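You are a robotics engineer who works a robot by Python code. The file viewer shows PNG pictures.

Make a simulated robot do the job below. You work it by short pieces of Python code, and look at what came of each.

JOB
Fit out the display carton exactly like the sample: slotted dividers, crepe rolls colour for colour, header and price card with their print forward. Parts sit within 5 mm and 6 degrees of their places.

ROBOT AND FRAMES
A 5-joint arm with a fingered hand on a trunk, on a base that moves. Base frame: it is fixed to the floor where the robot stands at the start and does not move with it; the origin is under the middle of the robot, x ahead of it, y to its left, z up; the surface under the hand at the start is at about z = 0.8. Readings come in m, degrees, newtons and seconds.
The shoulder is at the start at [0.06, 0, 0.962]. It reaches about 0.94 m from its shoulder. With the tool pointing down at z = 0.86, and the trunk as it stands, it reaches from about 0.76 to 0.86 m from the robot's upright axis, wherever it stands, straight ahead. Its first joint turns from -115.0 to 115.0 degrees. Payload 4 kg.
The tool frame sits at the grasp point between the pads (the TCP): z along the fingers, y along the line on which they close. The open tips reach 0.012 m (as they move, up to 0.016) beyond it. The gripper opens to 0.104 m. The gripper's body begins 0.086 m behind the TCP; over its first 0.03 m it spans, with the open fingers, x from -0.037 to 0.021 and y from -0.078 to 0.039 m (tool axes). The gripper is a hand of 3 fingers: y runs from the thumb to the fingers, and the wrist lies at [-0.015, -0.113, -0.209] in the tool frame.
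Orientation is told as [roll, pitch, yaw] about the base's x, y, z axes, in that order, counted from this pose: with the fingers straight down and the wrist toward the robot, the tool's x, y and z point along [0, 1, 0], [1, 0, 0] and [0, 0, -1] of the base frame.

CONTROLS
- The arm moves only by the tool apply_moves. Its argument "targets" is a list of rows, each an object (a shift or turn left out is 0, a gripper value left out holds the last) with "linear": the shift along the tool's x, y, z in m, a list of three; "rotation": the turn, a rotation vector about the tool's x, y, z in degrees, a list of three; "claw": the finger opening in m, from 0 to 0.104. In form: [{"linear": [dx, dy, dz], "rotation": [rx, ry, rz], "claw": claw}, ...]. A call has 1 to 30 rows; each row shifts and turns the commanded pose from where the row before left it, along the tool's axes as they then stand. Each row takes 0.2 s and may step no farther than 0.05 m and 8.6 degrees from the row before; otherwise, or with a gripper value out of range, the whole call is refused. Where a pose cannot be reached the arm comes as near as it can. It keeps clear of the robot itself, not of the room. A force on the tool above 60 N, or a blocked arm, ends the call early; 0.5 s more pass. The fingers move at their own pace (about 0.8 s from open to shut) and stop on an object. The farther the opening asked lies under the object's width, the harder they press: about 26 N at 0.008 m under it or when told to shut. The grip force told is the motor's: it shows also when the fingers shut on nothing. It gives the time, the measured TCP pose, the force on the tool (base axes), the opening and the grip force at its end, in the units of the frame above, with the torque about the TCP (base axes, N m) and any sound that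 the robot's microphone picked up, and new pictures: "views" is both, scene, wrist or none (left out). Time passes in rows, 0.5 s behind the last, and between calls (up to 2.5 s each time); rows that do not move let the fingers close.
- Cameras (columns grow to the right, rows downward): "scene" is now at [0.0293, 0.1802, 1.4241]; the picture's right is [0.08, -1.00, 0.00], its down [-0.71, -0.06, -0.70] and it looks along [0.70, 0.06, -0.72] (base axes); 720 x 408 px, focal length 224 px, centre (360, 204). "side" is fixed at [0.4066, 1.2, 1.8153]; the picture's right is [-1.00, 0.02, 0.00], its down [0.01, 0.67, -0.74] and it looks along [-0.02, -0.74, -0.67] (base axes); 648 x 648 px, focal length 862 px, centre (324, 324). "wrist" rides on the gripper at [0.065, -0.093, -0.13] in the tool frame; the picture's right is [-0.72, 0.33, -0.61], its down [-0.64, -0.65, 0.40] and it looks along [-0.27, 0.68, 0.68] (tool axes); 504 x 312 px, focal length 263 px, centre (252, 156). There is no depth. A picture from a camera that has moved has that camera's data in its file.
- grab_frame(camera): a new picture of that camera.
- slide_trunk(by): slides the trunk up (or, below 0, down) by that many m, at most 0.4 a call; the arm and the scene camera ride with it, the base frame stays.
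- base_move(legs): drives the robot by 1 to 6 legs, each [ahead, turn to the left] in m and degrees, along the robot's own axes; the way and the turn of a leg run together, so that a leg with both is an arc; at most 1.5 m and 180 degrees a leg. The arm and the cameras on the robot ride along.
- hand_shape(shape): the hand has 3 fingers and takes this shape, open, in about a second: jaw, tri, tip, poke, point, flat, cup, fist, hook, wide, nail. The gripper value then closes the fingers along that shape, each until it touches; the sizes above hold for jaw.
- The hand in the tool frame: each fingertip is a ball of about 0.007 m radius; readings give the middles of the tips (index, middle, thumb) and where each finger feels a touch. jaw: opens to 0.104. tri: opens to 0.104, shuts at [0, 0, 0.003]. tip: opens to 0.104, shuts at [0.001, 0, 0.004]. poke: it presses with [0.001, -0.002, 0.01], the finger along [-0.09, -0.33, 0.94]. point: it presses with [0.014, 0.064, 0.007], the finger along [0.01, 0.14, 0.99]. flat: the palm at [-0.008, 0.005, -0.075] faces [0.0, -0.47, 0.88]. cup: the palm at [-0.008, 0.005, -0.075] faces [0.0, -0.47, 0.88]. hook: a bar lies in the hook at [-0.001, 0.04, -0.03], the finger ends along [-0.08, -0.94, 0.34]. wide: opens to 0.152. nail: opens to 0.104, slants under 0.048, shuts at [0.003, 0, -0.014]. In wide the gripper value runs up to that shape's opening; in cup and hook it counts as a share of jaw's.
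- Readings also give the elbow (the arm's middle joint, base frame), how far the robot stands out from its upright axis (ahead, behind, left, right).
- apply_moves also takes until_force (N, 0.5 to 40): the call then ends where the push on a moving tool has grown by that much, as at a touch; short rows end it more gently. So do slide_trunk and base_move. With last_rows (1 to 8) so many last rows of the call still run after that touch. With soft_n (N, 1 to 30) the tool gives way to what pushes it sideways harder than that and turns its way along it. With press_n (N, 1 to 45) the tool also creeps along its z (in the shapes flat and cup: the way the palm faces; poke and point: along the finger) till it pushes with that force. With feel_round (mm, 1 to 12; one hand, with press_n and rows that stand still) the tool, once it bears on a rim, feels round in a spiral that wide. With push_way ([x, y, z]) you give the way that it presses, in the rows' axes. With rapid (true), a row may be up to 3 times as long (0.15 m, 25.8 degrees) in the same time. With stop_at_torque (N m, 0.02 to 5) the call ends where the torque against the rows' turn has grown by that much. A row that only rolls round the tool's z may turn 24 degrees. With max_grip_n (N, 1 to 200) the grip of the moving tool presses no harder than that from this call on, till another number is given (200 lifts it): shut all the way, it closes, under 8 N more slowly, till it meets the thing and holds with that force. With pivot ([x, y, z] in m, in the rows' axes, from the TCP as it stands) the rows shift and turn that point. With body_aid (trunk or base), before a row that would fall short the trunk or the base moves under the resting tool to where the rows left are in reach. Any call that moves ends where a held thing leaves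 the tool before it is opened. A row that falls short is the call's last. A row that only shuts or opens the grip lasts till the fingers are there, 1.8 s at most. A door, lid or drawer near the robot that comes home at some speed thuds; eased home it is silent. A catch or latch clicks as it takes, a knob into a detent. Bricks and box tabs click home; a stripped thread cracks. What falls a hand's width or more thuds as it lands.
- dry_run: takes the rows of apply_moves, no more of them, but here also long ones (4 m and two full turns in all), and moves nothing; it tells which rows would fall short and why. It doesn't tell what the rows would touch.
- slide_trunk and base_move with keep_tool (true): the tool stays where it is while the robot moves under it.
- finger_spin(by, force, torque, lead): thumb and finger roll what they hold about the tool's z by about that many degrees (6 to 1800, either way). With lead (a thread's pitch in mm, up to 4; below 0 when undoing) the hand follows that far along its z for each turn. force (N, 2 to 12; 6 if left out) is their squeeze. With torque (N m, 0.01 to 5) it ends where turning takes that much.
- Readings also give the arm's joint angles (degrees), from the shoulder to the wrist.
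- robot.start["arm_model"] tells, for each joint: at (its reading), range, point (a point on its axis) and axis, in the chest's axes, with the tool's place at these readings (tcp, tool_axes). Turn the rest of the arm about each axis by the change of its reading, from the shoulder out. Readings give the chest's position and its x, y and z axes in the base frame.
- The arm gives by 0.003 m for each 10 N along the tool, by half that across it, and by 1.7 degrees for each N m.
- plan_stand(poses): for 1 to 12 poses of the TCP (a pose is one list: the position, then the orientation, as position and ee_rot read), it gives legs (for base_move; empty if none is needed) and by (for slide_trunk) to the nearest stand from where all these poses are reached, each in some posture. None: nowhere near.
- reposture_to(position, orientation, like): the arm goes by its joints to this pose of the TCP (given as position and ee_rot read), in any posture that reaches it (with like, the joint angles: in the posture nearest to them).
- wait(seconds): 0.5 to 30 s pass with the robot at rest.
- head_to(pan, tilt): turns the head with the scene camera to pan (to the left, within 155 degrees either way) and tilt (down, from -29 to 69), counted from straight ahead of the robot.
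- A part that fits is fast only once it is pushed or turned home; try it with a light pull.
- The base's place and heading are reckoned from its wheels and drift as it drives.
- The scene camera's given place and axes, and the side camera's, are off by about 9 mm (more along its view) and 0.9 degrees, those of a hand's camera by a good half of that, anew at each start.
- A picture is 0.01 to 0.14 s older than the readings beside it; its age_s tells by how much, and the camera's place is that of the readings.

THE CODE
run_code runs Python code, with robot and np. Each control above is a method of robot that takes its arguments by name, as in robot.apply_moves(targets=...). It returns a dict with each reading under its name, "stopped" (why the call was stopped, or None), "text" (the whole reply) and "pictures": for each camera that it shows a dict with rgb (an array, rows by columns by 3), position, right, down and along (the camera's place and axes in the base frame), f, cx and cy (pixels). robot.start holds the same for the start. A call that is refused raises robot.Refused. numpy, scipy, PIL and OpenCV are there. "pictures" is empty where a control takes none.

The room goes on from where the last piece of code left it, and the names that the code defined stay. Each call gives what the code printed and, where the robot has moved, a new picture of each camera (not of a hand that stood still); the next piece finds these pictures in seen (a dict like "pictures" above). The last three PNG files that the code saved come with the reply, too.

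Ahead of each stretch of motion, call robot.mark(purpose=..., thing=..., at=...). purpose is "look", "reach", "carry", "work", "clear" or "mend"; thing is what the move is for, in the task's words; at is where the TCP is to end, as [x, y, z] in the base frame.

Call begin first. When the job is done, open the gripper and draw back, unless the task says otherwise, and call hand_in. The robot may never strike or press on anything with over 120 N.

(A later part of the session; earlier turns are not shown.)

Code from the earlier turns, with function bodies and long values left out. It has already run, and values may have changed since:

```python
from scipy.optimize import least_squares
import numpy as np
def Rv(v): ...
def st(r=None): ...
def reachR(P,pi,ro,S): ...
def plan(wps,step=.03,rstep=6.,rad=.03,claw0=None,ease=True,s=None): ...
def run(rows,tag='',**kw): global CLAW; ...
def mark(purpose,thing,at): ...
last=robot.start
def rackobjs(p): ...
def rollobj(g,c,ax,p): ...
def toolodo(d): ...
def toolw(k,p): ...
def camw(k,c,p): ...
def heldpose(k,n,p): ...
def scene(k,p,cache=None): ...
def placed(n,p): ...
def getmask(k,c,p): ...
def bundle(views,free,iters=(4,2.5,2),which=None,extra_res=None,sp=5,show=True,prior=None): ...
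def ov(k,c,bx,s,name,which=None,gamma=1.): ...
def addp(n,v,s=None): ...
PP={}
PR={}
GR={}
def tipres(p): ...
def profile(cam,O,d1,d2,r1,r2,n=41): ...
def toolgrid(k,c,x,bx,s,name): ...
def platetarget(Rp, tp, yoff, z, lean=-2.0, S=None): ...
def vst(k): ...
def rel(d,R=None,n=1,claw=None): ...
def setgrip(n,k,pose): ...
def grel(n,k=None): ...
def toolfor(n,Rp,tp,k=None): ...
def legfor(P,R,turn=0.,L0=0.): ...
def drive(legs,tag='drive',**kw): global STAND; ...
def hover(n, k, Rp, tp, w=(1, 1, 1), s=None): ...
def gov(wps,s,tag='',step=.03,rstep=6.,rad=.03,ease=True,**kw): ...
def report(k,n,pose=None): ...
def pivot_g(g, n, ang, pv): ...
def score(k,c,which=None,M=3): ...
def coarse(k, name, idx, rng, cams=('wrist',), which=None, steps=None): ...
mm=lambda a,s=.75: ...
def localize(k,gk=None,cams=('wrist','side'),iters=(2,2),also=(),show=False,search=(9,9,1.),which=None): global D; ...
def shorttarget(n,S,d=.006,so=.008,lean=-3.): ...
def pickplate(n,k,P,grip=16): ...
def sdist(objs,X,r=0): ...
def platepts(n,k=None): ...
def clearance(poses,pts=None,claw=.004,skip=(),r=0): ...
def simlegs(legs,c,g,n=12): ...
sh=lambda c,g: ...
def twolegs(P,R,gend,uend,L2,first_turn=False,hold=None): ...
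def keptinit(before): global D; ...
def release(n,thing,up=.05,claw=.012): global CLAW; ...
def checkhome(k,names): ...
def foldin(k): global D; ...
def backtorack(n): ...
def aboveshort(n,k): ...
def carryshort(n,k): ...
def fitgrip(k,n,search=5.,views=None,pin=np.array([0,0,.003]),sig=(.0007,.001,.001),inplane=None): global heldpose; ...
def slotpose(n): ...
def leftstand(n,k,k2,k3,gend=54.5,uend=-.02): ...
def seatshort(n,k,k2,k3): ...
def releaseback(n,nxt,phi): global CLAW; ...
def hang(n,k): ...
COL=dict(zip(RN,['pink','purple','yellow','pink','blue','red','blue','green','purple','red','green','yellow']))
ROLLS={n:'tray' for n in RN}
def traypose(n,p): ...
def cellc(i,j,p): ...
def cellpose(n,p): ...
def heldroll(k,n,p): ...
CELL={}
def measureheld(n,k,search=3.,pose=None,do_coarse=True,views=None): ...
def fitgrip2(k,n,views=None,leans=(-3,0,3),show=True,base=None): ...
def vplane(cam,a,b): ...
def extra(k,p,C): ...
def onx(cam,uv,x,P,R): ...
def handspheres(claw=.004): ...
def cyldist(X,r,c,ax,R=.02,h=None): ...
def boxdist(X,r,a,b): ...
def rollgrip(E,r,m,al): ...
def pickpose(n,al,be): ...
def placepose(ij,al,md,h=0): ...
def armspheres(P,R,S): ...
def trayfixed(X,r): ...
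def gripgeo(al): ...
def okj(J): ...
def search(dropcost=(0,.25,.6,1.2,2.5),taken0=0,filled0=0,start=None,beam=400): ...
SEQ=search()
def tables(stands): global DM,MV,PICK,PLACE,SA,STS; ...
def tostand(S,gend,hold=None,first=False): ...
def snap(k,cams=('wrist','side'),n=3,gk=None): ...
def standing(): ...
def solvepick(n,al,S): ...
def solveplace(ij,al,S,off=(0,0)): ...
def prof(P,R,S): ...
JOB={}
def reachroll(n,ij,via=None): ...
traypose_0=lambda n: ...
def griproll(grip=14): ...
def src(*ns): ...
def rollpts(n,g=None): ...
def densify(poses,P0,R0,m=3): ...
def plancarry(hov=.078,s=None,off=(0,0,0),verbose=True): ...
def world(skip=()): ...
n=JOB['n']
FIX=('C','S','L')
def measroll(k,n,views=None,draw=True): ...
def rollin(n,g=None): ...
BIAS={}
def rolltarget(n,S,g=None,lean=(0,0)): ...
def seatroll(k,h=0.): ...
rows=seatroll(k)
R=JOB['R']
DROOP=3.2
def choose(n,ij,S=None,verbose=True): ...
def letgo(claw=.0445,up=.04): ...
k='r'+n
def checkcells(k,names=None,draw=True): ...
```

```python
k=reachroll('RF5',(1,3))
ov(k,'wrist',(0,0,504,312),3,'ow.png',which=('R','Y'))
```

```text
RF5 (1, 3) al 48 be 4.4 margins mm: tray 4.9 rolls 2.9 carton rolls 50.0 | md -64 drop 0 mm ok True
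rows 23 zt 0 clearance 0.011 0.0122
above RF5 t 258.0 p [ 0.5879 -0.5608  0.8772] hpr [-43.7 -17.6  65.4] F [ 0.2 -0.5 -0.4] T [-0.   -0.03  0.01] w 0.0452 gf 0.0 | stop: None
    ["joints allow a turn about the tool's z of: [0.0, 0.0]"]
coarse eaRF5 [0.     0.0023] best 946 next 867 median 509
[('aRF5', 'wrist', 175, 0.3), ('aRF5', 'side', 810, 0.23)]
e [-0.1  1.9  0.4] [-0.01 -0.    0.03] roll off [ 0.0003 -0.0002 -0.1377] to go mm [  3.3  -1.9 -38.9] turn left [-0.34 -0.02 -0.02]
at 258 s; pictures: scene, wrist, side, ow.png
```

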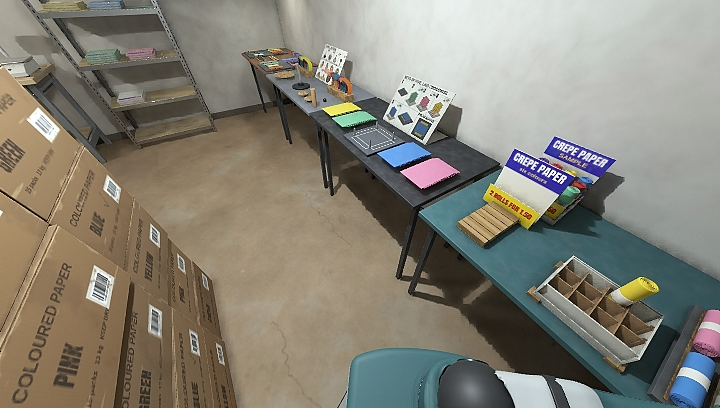

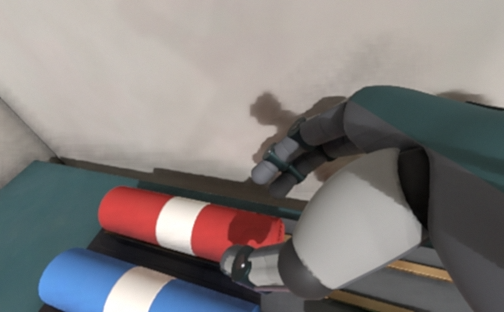

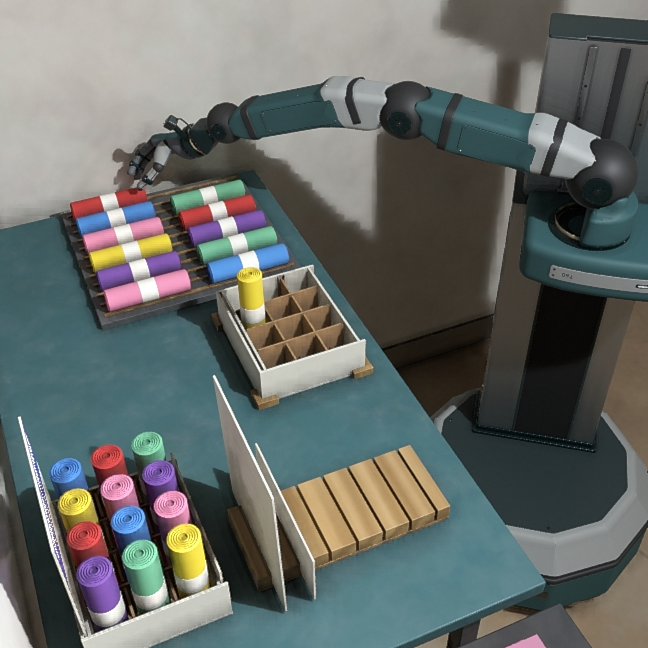

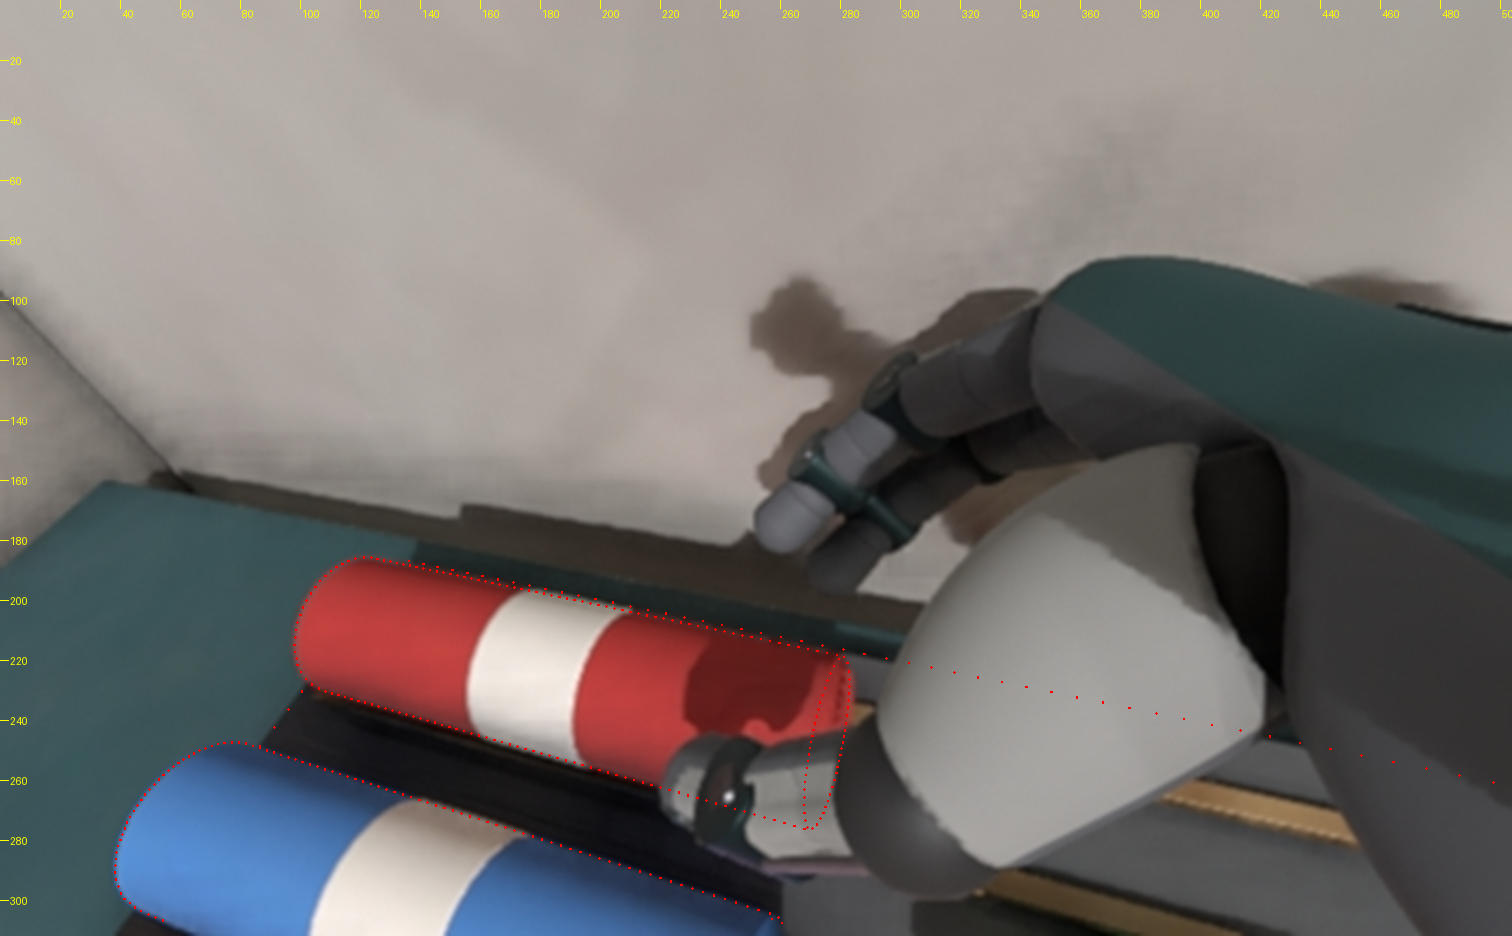

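```python
def liftroll(up=.042):
    n=JOB['n']; ROLLS[n]='held'; s=st(); mark('carry',COL[n]+' crepe roll',JOB['b']['P'])
    run(rel([0,0,up*.15],s['R'],1)+rel([0,0,up*.85],s['R'],3),'lift '+n)
    k='l'+n; snap(k); PP['e'+k]=PP['ea'+n].copy(); PP['g'+n]=np.array([-.0015,.0012,.0028,-3.3,0])
    coarse(k,'g'+n,(1,2,3,4),(mm(2,1),mm(3,1),np.arange(-5,4.1,.75),np.arange(-2,2.1,1)),cams=('wrist','side'),which=(n,))
    bundle([(k,'wrist'),(k,'side')],['e'+k,'g'+n],iters=(2.5,2,1.5),which=('R','Y'),sp=3,show=False,prior={'e'+k:(PP['ea'+n],np.array([.0015,.0015,.001,.1,.1,.2])),'g'+n:(np.zeros(5),np.array([.002,.002,.003,4,3]))})
    print('g',(PP['g'+n][:3]*1e3).round(1),PP['g'+n][3:].round(2)); ov(k,'wrist',(0,0,504,312),2,'ow.png',which=('R',))
griproll(); liftroll()
```

```text
down t 260.0 p [ 0.5915 -0.5638  0.8378] hpr [-43.7 -17.6  65.4] F [0.4 0.5 0.3] T [-0.01  0.01 -0.02] w 0.0452 gf 0.0 | stop: None
    ["joints allow a turn about the tool's z of: [0.0, 0.0]"]
shut t 261.5 p [ 0.5917 -0.5639  0.8379] hpr [-43.7 -17.6  65.4] F [-0.4 -0.3  0. ] T [-0.04 -0.02 -0.02] w 0.0339 gf 14.2 | stop: None
    ['mean force: [-0.07, 0.47, 0.13]', 'touch: [[0.0048, 0.0193, 0.0047], [-0.0095, 0.019, 0.0029], [0.0004, -0.0199, 0.0028]]', "joints allow a turn about the tool's z of: [0.0, 0.0]"]
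[[0.007, 0.0231, 0.0044], [-0.0112, 0.0241, 0.0039], [-0.0001, -0.025, 0.0032]]
lift RF5 t 262.7 p [ 0.5895 -0.5641  0.8815] hpr [-43.8 -17.7  65.3] F [ 0.3 -0.   0.4] T [-0.02  0.01  0.02] w 0.0332 gf 14.1 | stop: None
    ['touch: [[0.0053, 0.0186, 0.0042], [-0.0105, 0.0186, 0.0047], [0.0003, -0.0192, 0.0026]]', "joints allow a turn about the tool's z of: [0.0, 0.0]"]
coarse gRF5 [-0.002 -0.001  1.75  -2.   ] best 751 next 713 median 520
[('lRF5', 'wrist', 181, 0.21), ('lRF5', 'side', 660, 0.29)]
g [2.  0.4 3.3] [-2.73 -1.17]
at 263 s; pictures: scene, wrist, side, ow.png
```

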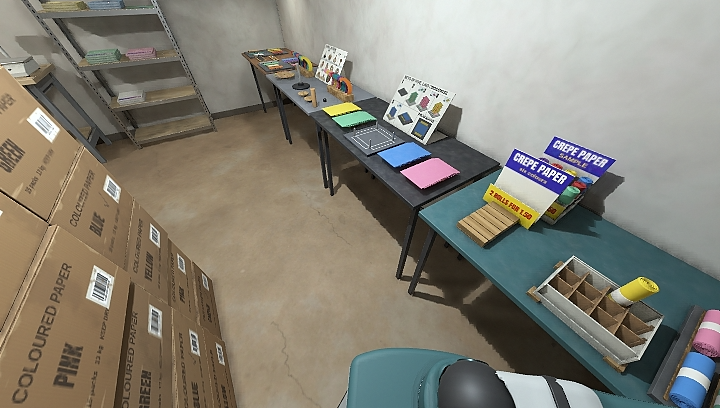

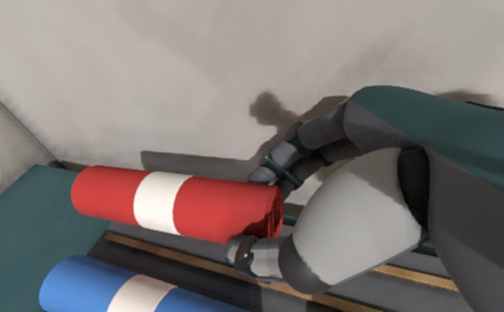

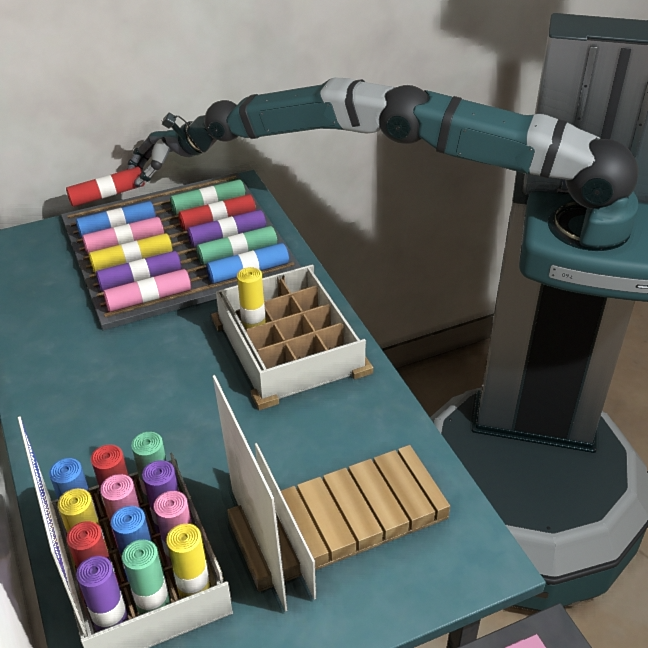

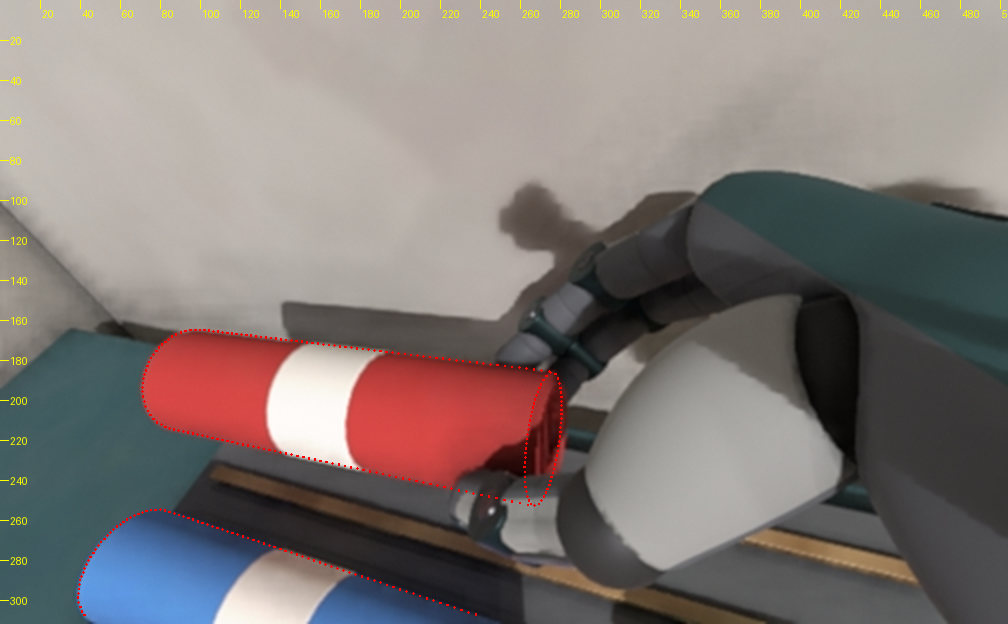

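```python
EC=np.array([.001,-.0015,0])
def carryroll(hov=.078,draw=True):
    n=JOB['n']; s=st(); P,R,pr=rolltarget(n,s['S']); JOB['b'].update(P=P,R=R)
    rows,m,P1=plancarry(hov=hov,off=-EC+[0,0,.001]); assert m>.008
    run(rows,'hover '+n); assert not last['stopped']; k='b'+n; snap(k); measroll(k,n,draw=draw); return k
k=carryroll()
```

```text
carry rows 22 zc 0.05 f1 0.3 clear far 15.9 all: roll 8.6 hand 30.8 J [ 66.2   4.5  40.9   0.6 -52.7   0.4] [ 96.1  69.5 119.7  14.9  62.1   0.7]
hover RF5 t 267.6 p [ 0.4629 -0.1327  1.0208] hpr [-13.7 -16.  -52.7] F [-0.2  0.2  0. ] T [-0.01 -0.04 -0.01] w 0.0331 gf 14.3 | stop: None
    ['touch: [[0.006, 0.0193, 0.0042], [-0.0101, 0.0189, 0.0045], [0.0004, -0.0188, 0.003]]', "joints allow a turn about the tool's z of: [0.0, 0.0]"]
coarse ebRF5 [ 0.0008 -0.0015 -0.0008] best 5071 next 4642 median 3845
coarse gRF5 [ 2.5 -0.5] best 605 next 564 median 502
[('bRF5', 'wrist', 895, 0.22), ('bRF5', 'side', 1013, 0.16)]
e [-0.2 -1.3 -0.6] [ 0.02 -0.21  0.  ] g [ 0.3 -0.3  1. ] [-1.54 -1.47]
bottom off mm [-1.   1.7 79.6] top off [-0.5 -0.8] tilt 1.0
at 268 s; pictures: scene, wrist, side, ow.png, os.png
```

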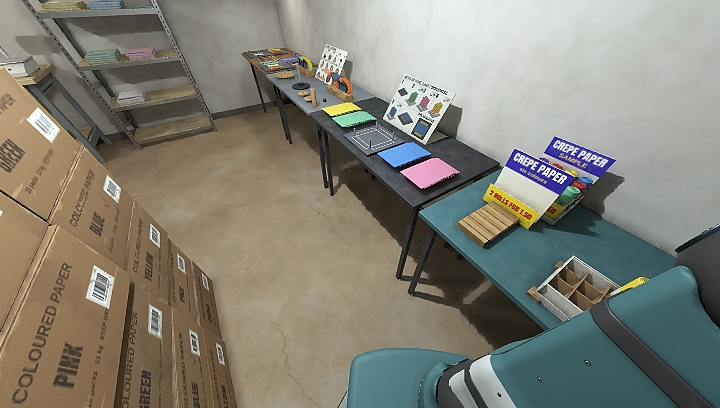

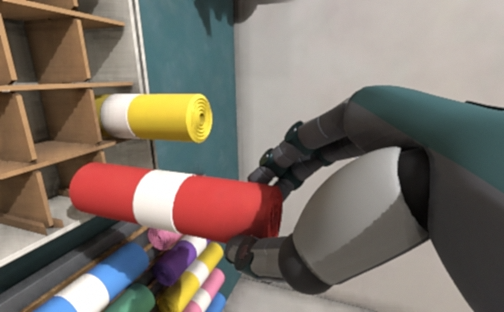

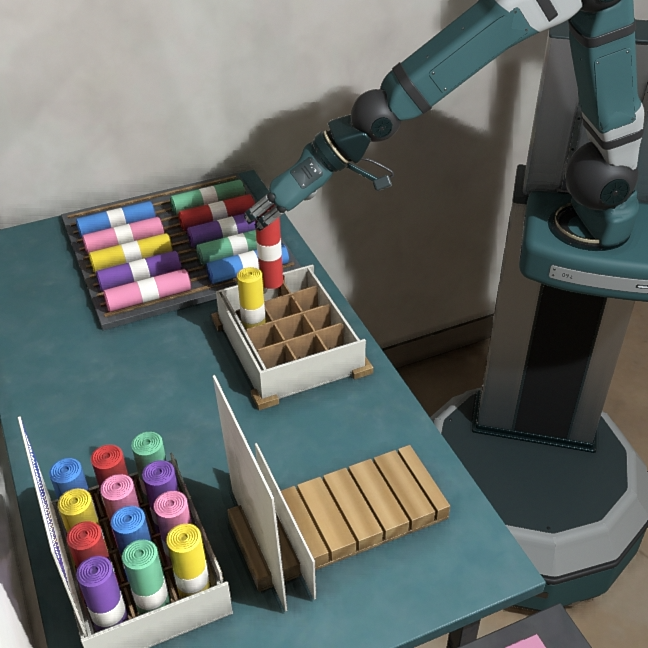

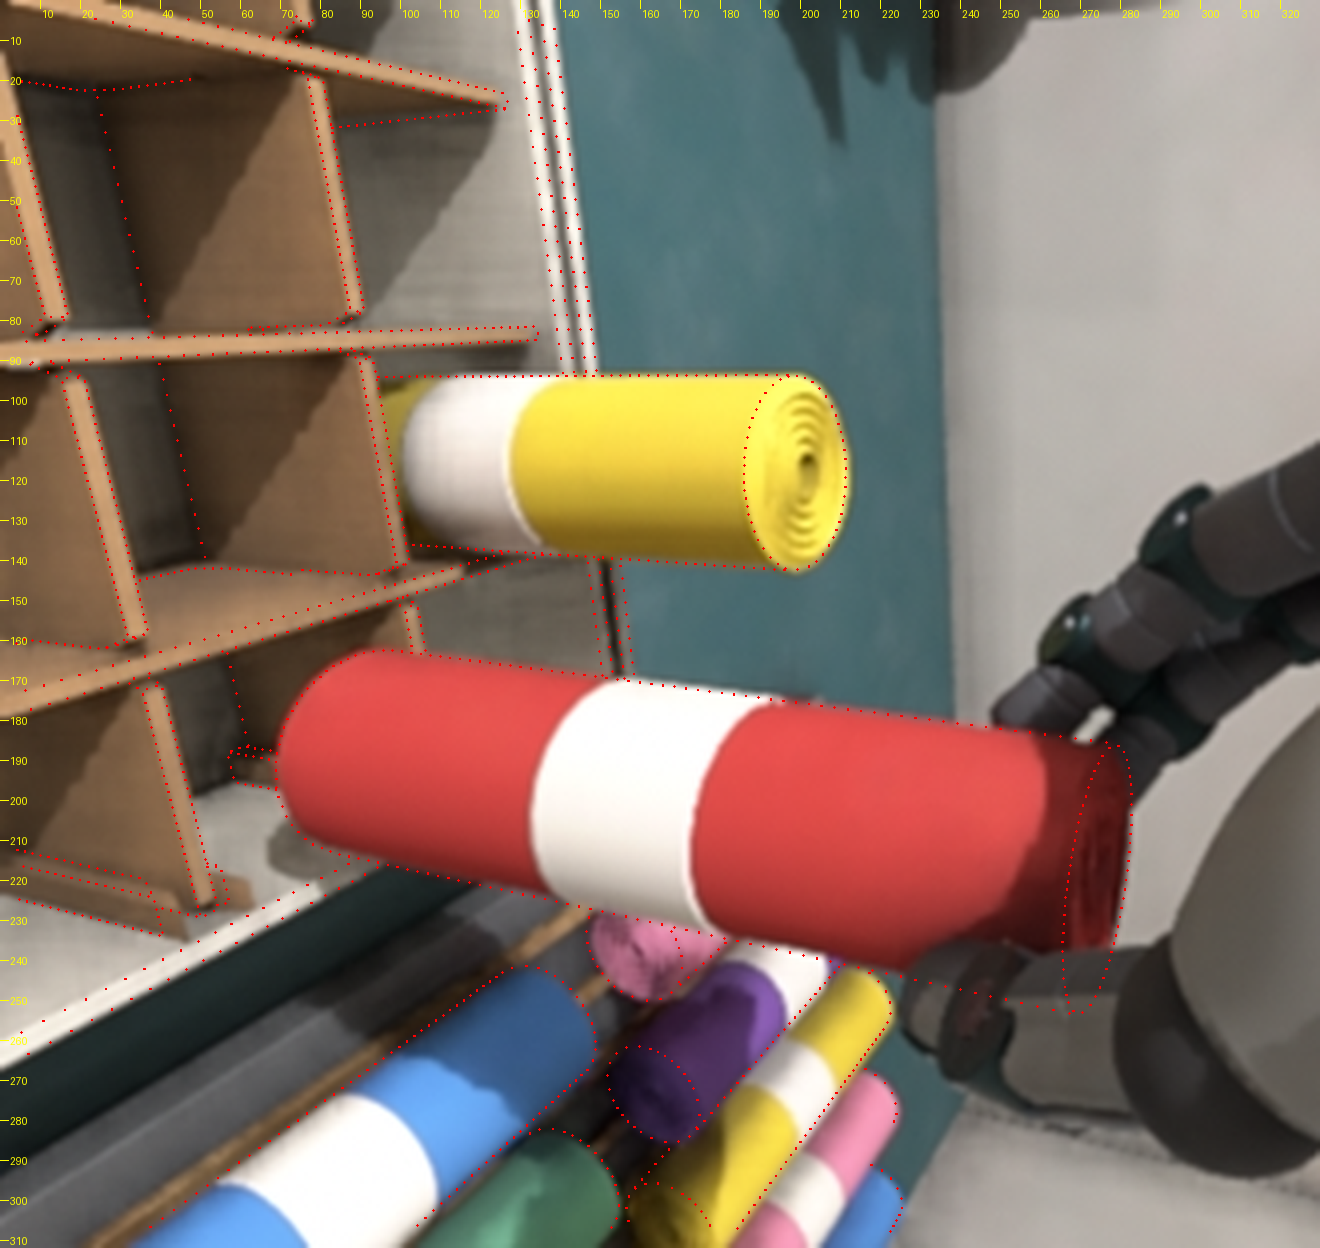

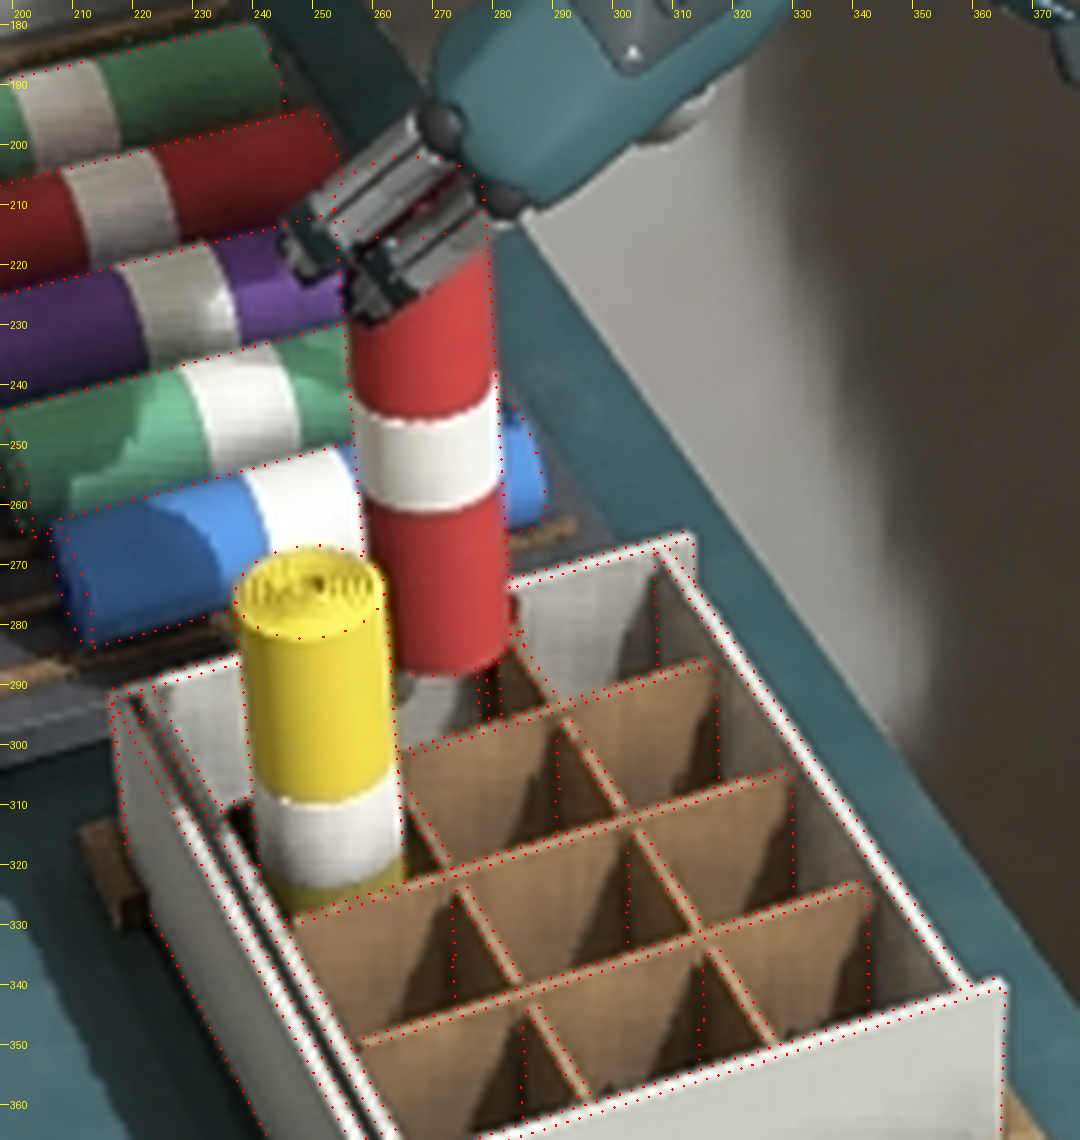

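```python
def putroll(k,release=True):
    n=JOB['n']; rows=seatroll(k); R=JOB['R']
    run(rows+rel([0,0,-.018],R,6),'seat',until_force=2.5)
    d=(st()['p']+JOB['e']-JOB['P'])*1e3; print('left to floor mm',d.round(1))
    if not(-4<d[2]<4.5): raise Exception('not at the floor')
    if release:
        letgo(); k='r'+n; snap(k); checkcells(k,draw=False)
putroll(k)
```

```text
rows 7 roll clear [0.0081, 0.0049, 0.0047, 0.0048, 0.0047, 0.0046, 0.0047] hand 0.0087
seat t 272.0 p [ 0.4655 -0.1297  0.9432] hpr [-13.2 -16.3 -53.5] F [0.7 0.3 1.1] T [ 0.01 -0.02  0.03] w 0.0334 gf 13.8 | stop: stopped in row 13: the force on the tool changed by as much as was asked; the commanded pose now lies on the row's line, as far along as the tool got
    ['touch: [[0.0049, 0.0178, 0.0038], [-0.0108, 0.0184, 0.0037], [0.0003, -0.02, 0.0034]]', "joints allow a turn about the tool's z of: [0.0, 0.0]", "stopped in row 13: the force on the tool changed by as much as was asked; the commanded pose now lies on the row's line, as far along as the tool got"]
left to floor mm [2.1 2.4 2.1]
let go t 273.9 p [ 0.4635 -0.1304  0.9843] hpr [-13.4 -16.2 -53.7] F [ 0.4 -0.1  0.5] T [-0.02 -0.03  0.03] w 0.0442 gf 0.0 | stop: None
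    ["joints allow a turn about the tool's z of: [0.0, 0.0]"]
coarse cRF5 [0.0033 0.0018] best 575 next 498 median 350
[('rRF5', 'wrist', 932, 0.23), ('rRF5', 'side', 1019, 0.16)]
RF5 (1, 3) off mm [3.1 1.  0.4] tilt [ 0.  -0.4]
RN5 (2, 2) off mm [-0.9 -2.1  0.4] tilt [ 0.  -0.1]
at 274 s; pictures: scene, wrist, side
```

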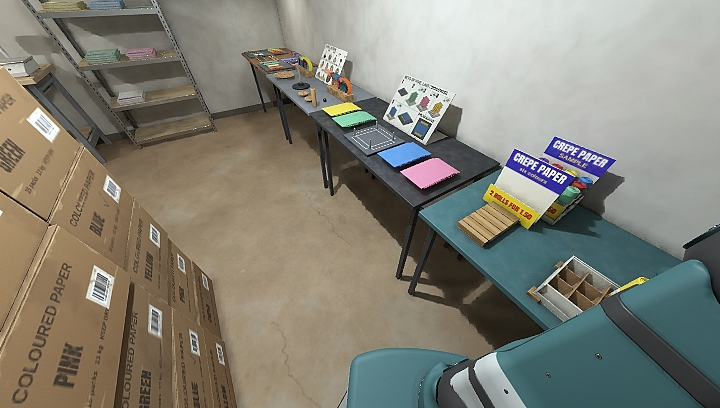

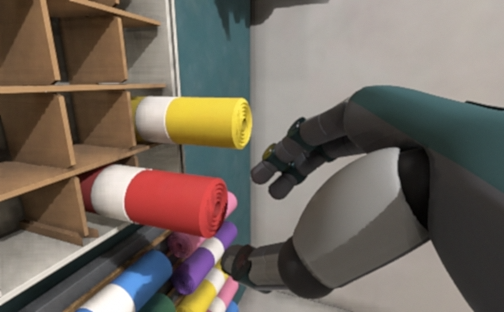

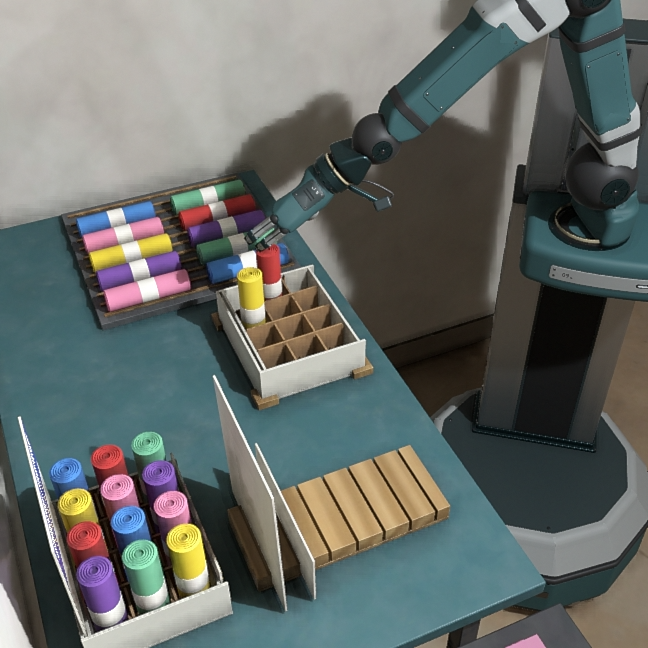

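```python
keep={m:PP['c'+m].copy() for m in ('RN5','RF5')}
for views,free in (([('aRF5','side')],['cRN5']),([('bRF5','side'),('bRF5','wrist')],['cRN5','ebRF5']),([('rRN5','side'),('rRN5','wrist')],['cRN5','erRN5']),([('rRF5','side'),('rRF5','wrist')],['cRN5','cRF5','erRF5'])):
    pr={f:(np.zeros(6),np.array([.003,.003,.001,.15,.15,.25])) for f in free if f[0]=='e'}
    bundle(views,free,iters=(2,1.5),which=FIX+('R',),sp=3,show=True,prior=pr)
k2='r2RF5'; snap(k2); PP['e'+k2]=PP['erRF5'].copy(); checkcells(k2)
ov(k2,'wrist',(0,0,330,312),4,'ow.png',which=FIX+('R',))
```

```text
cRN5 [-0.001  -0.0016  0.0338 -0.1301  0.0001] +- [0.0005 0.0013 0.842  0.4575 0.0005]
[('aRF5', 'side', 1101, 0.17)]
cRN5 [-0.0008 -0.002   0.0558 -0.2689  0.0006] +- [0.0003 0.0002 0.2321 0.3312 0.0003]
ebRF5 [-0.0003 -0.0014 -0.0006  0.0274 -0.213  -0.0071] +- [0.0001 0.0001 0.0001 0.0423 0.0593 0.0428]
[('bRF5', 'side', 1015, 0.16), ('bRF5', 'wrist', 896, 0.23)]
cRN5 [-0.      0.0006 -0.1364 -0.8791  0.001 ] +- [0.0005 0.0008 0.5924 0.4164 0.0002]
erRN5 [ 0.0013  0.0013 -0.0002  0.0566 -0.0065  0.1057] +- [0.0002 0.0001 0.0001 0.0445 0.0649 0.0614]
[('rRN5', 'side', 1010, 0.17), ('rRN5', 'wrist', 508, 0.15)]
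cRN5 [-0.0011 -0.0021 -0.0501 -0.0665  0.0004] +- [0.0004 0.0002 0.2108 0.3598 0.0003]
cRF5 [ 0.0033  0.0009  0.0112 -0.4894  0.0002] +- [0.0005 0.0003 0.2813 0.3947 0.0002]
erRF5 [-0.     -0.0008 -0.0004  0.0301 -0.2695  0.0691] +- [0.0001 0.0001 0.0001 0.0412 0.0466 0.0364]
[('rRF5', 'side', 1016, 0.17), ('rRF5', 'wrist', 943, 0.23)]
coarse cRF5 [0.0003 0.0003] best 593 next 513 median 376
[('r2RF5', 'wrist', 941, 0.24), ('r2RF5', 'side', 1019, 0.17)]
RF5 (1, 3) off mm [3.1 1.  0.3] tilt [ 0.1 -0.4]
RN5 (2, 2) off mm [-0.9 -2.1  0.4] tilt [ 0.  -0.1]
at 274 s; pictures: os.png, ow.png
```

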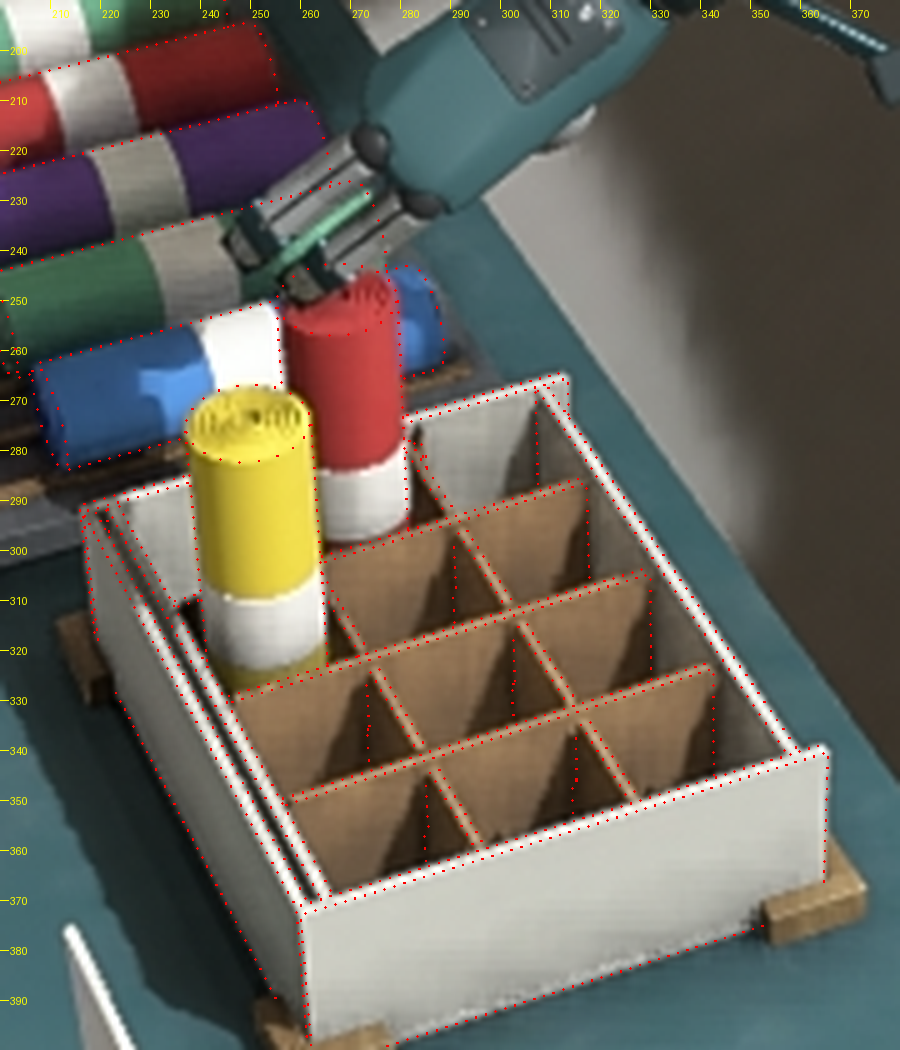

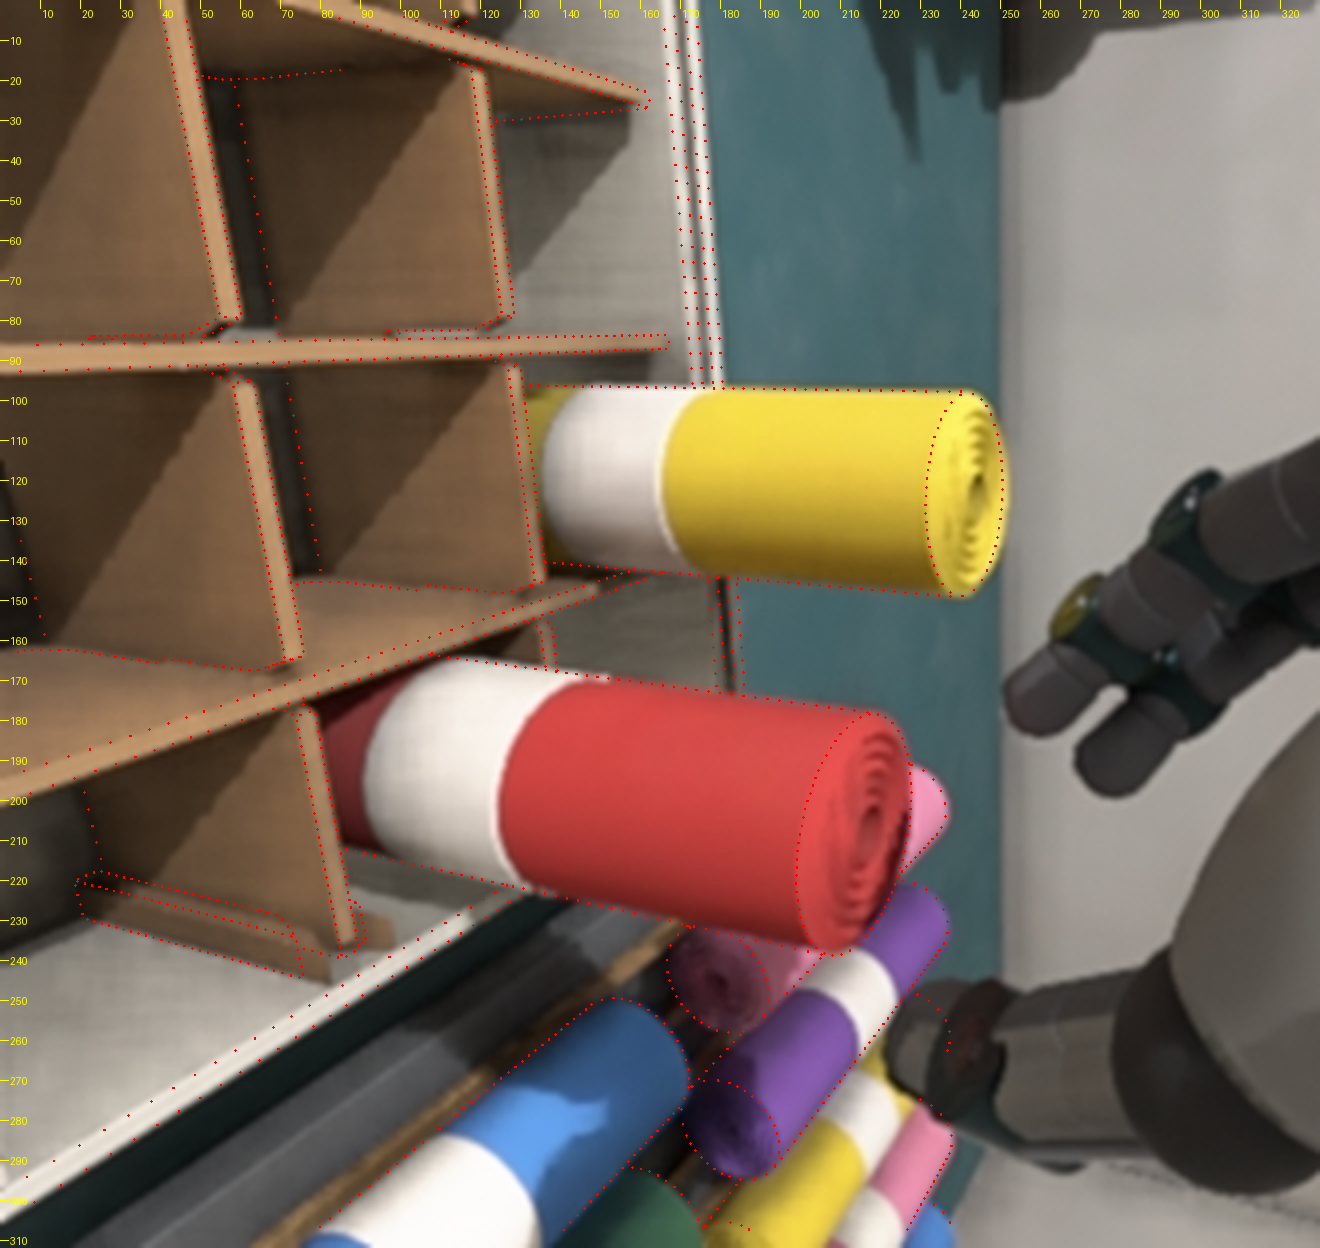

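```python
def putroll(k,h=None,stop=.007):
    n=JOB['n']; s=vst(k); P,R,pr=rolltarget(n,s['S']); z=s['p'][2]-P[2]; W=world(); pts=rollpts(n); hs=handspheres(.035)
    rows=plan([[*(P+[0,0,z-.004]),*pr],[*(P+[0,0,stop]),*pr]],step=.014,rstep=2.5,rad=.003,s=s); assert not plan.bad
    dr=min(sdist(W,P_+pts@R_.T)[0] for P_,R_ in plan.poses); dh=min(sdist(W,P_+hs[:,:3]@R_.T,hs[:,3])[0] for P_,R_ in plan.poses); print('rows',len(rows),'roll clear',dr,'hand',dh); assert dr>.002 and dh>.0005
    run(rows,'lower',until_force=2.5)
    if last['stopped']: raise Exception('touched early')
    k2='s'+n; snap(k2); PP['e'+k2]=PP['e'+k].copy(); measlow(k2,n); return k2
def measlow(k,n,draw=False):
    e0=PP['e'+k].copy(); coarse(k,'e'+k,(0,1,2),(mm(3),mm(3),mm(1.5)),which=FIX+tuple(m for m,w in ROLLS.items() if w!='held'))
    bundle([(k,'wrist'),(k,'side')],['e'+k,'g'+n],iters=(2,1.5),which=FIX+('R',),sp=3,show=False,prior={'e'+k:(e0,np.array([.002,.002,.001,.15,.15,.25])),'g'+n:(PP['g'+n].copy(),np.array([.0003,.0003,.0003,.2,.2]))})
    c,ax=heldroll(k,n,PP); cc=cellc(*CELL[n],PP); bot=c+ax*PP['hr']/2; top=c-ax*PP['hr']/2
    print('e',(PP['e'+k][:3]*1e3).round(1),PP['e'+k][3:].round(2),'bottom off mm',((bot-cc)*1e3).round(1),'top off',((top-cc)*1e3).round(1)[:2]); JOB['bot']=bot-cc; JOB['top']=top-cc
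    if draw: ov(k,'wrist',(0,0,330,312),4,'ow.png',which=FIX+('R',))
def touchdown(k):
    n=JOB['n']; P,R=toolw(k,PP); b=JOB['bot']; d=np.r_[BIAS.get(CELL[n],(0,0))-(b[:2]*.8+JOB['top'][:2]*.2),0]; z0=st()['p'][2]
    run(rel(d+[0,0,-.002],R,1)+rel([0,0,-(b[2]-.002)-.003],R,4),'touch',until_force=2)
    print('went down mm',round((z0-st()['p'][2])*1e3,1),'of',round(b[2]*1e3,1))
def finish(claw=.0445):
    n=JOB['n']; b=JOB['bot']; letgo(claw); PR['c'+n]=(np.zeros(5),np.array([.003,.003,.4,.4,.0005])); k='r'+n; snap(k); PP['e'+k]=PP['es'+n].copy(); coarse(k,'e'+k,(0,1,2),(mm(3),mm(3),mm(1.5)),which=FIX+tuple(m for m in ROLLS if m!=n)); checkcells(k,draw=False)
for m in ('RN5','RF5'): PR['c'+m]=(np.zeros(5),np.array([.003,.003,.4,.4,.0005]))
k=reachroll('RN4',(0,3))
ov(k,'wrist',(0,0,504,312),2,'ow.png',which=('R','Y'))
```

```text
RN4 (0, 3) al 34 be 5.5 margins mm: tray 5.0 rolls 3.1 carton rolls 50.0 | md -57 drop 0 mm ok True
rows 20 zt 0 clearance 0.0163 0.0205
above RN4 t 278.3 p [ 0.4044 -0.4996  0.874 ] hpr [-50.4  -7.2  52.9] F [ 0.1 -0.6 -0.2] T [ 0.02 -0.02  0.  ] w 0.0445 gf 0.1 | stop: None
    ["joints allow a turn about the tool's z of: [0.0, 0.0]"]
coarse eaRN4 [0.0015 0.0015] best 1599 next 1469 median 880
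[('aRN4', 'wrist', 272, 0.28), ('aRN4', 'side', 807, 0.22)]
e [0.3 1.7 0.6] [-0.06  0.01 -0.03] roll off [-0.0016 -0.0001 -0.0182] to go mm [ -1.9  -2.9 -35.5] turn left [-0.01 -0.03  0.16]
at 278 s; pictures: scene, wrist, side, ow.png
```

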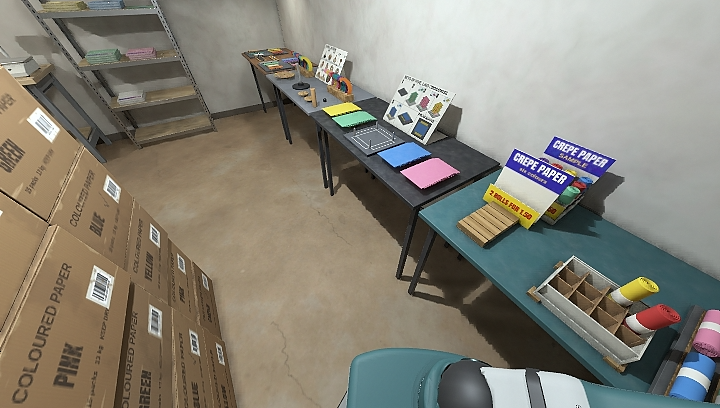

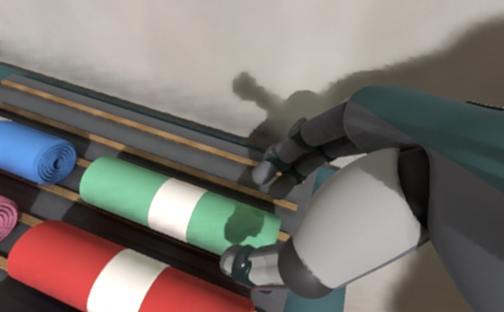

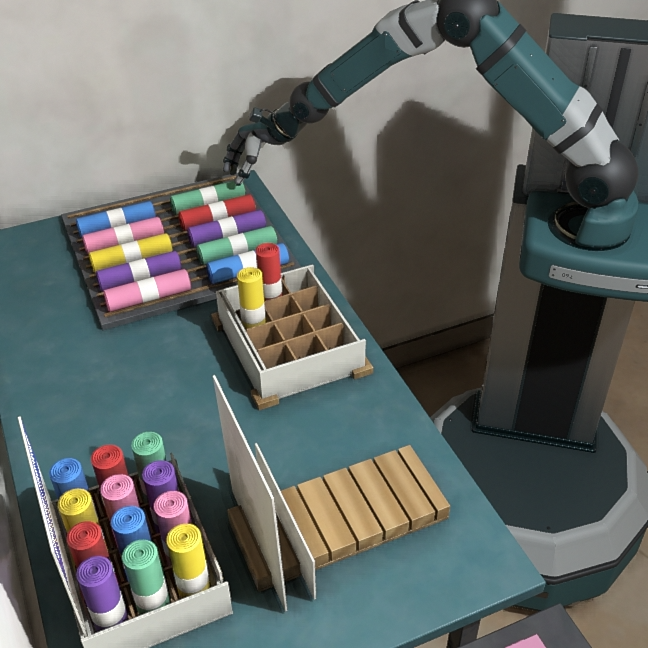

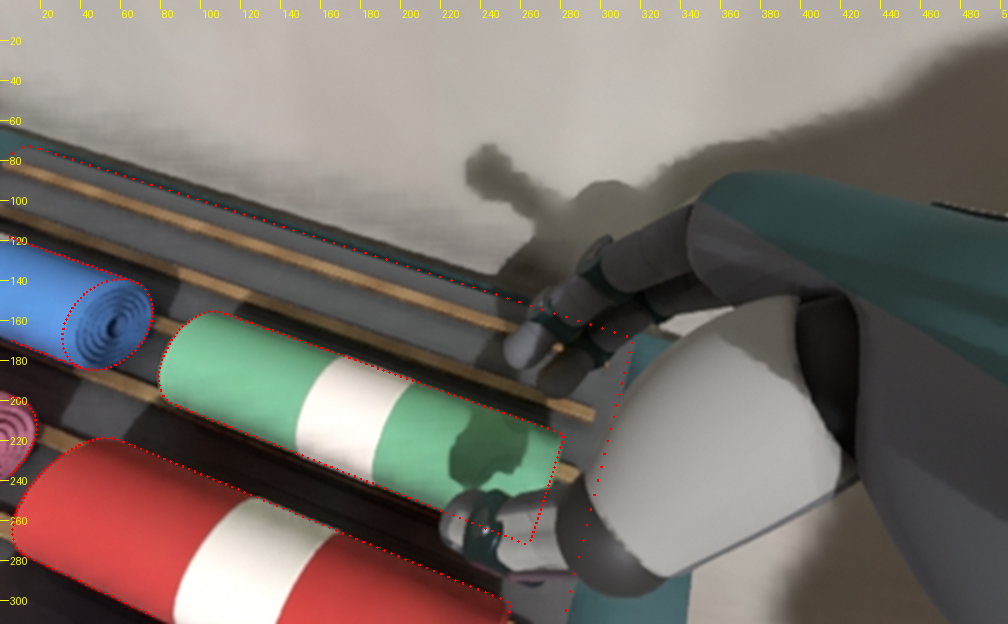

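```python
griproll(); liftroll()
assert last['grip_width']>.03
k=carryroll()
```

```text
down t 280.1 p [ 0.4034 -0.502   0.8393] hpr [-50.6  -7.2  52.7] F [0.8 0.4 0. ] T [-0.01  0.    0.  ] w 0.0445 gf 0.0 | stop: None
    ["joints allow a turn about the tool's z of: [0.0, 0.0]"]
shut t 281.2 p [ 0.4034 -0.502   0.8394] hpr [-50.6  -7.2  52.7] F [-0.3  1.2  2.3] T [0.01 0.01 0.04] w 0.0346 gf 10.1 | stop: None
    ['mean force: [0.03, -0.05, 0.31]', 'touch: [[0.0049, 0.0192, 0.0051], [-0.0102, 0.0194, 0.0036], [-0.0003, -0.0197, 0.0036]]', "joints allow a turn about the tool's z of: [0.0, 0.0]"]
[[0.0056, 0.0228, 0.0039], [-0.0112, 0.0239, 0.0037], [-0.0005, -0.0256, 0.0032]]
lift RN4 t 282.4 p [ 0.4026 -0.5032  0.8815] hpr [-50.7  -7.3  52.7] F [-0.2  0.5  0.3] T [-0.01  0.04  0.01] w 0.0337 gf 9.9 | stop: None
    ['touch: [[0.0044, 0.0178, 0.0051], [-0.01, 0.0193, 0.0037], [0.0003, -0.0186, 0.0029]]', "joints allow a turn about the tool's z of: [0.0, 0.0]"]
coarse gRN4 [-0.001  0.001  1.     0.   ] best 881 next 845 median 585
[('lRN4', 'wrist', 251, 0.26), ('lRN4', 'side', 631, 0.31)]
g [1.1 0.4 4. ] [-4.13  0.57]
carry rows 23 zc 0.05 f1 0.3 clear far 15.7 all: roll 10.8 hand 36.2 J [ 66.7  -5.5  91.6 -13.8 -65.3   0.3] [102.9  39.8 135.    7.9  49.7   0.5]
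hover RN4 t 287.5 p [ 0.4107 -0.13    1.0199] hpr [-14.  -23.1 -65. ] F [-0.1  0.7 -0.8] T [-0.05 -0.03  0.  ] w 0.0324 gf 13.6 | stop: None
    ['touch: [[0.0056, 0.0178, 0.0047], [-0.0104, 0.0191, 0.0033], [-0.0013, -0.0201, 0.0039]]', "joints allow a turn about the tool's z of: [0.0, 0.0]"]
coarse ebRN4 [ 0.     -0.0008 -0.0008] best 5254 next 4858 median 3914
coarse gRN4 [-1.  0.] best 771 next 714 median 634
[('bRN4', 'wrist', 1004, 0.3), ('bRN4', 'side', 1026, 0.19)]
e [ 1.6 -0.4 -1. ] [-0.25  0.38  0.09] g [-1.   0.2  4.8] [-3.2  -0.11]
bottom off mm [-0.3  0.3 81.7] top off [ 3.  -0.8] tilt 1.3
at 287 s; pictures: scene, wrist, side, ow.png, os.png
```

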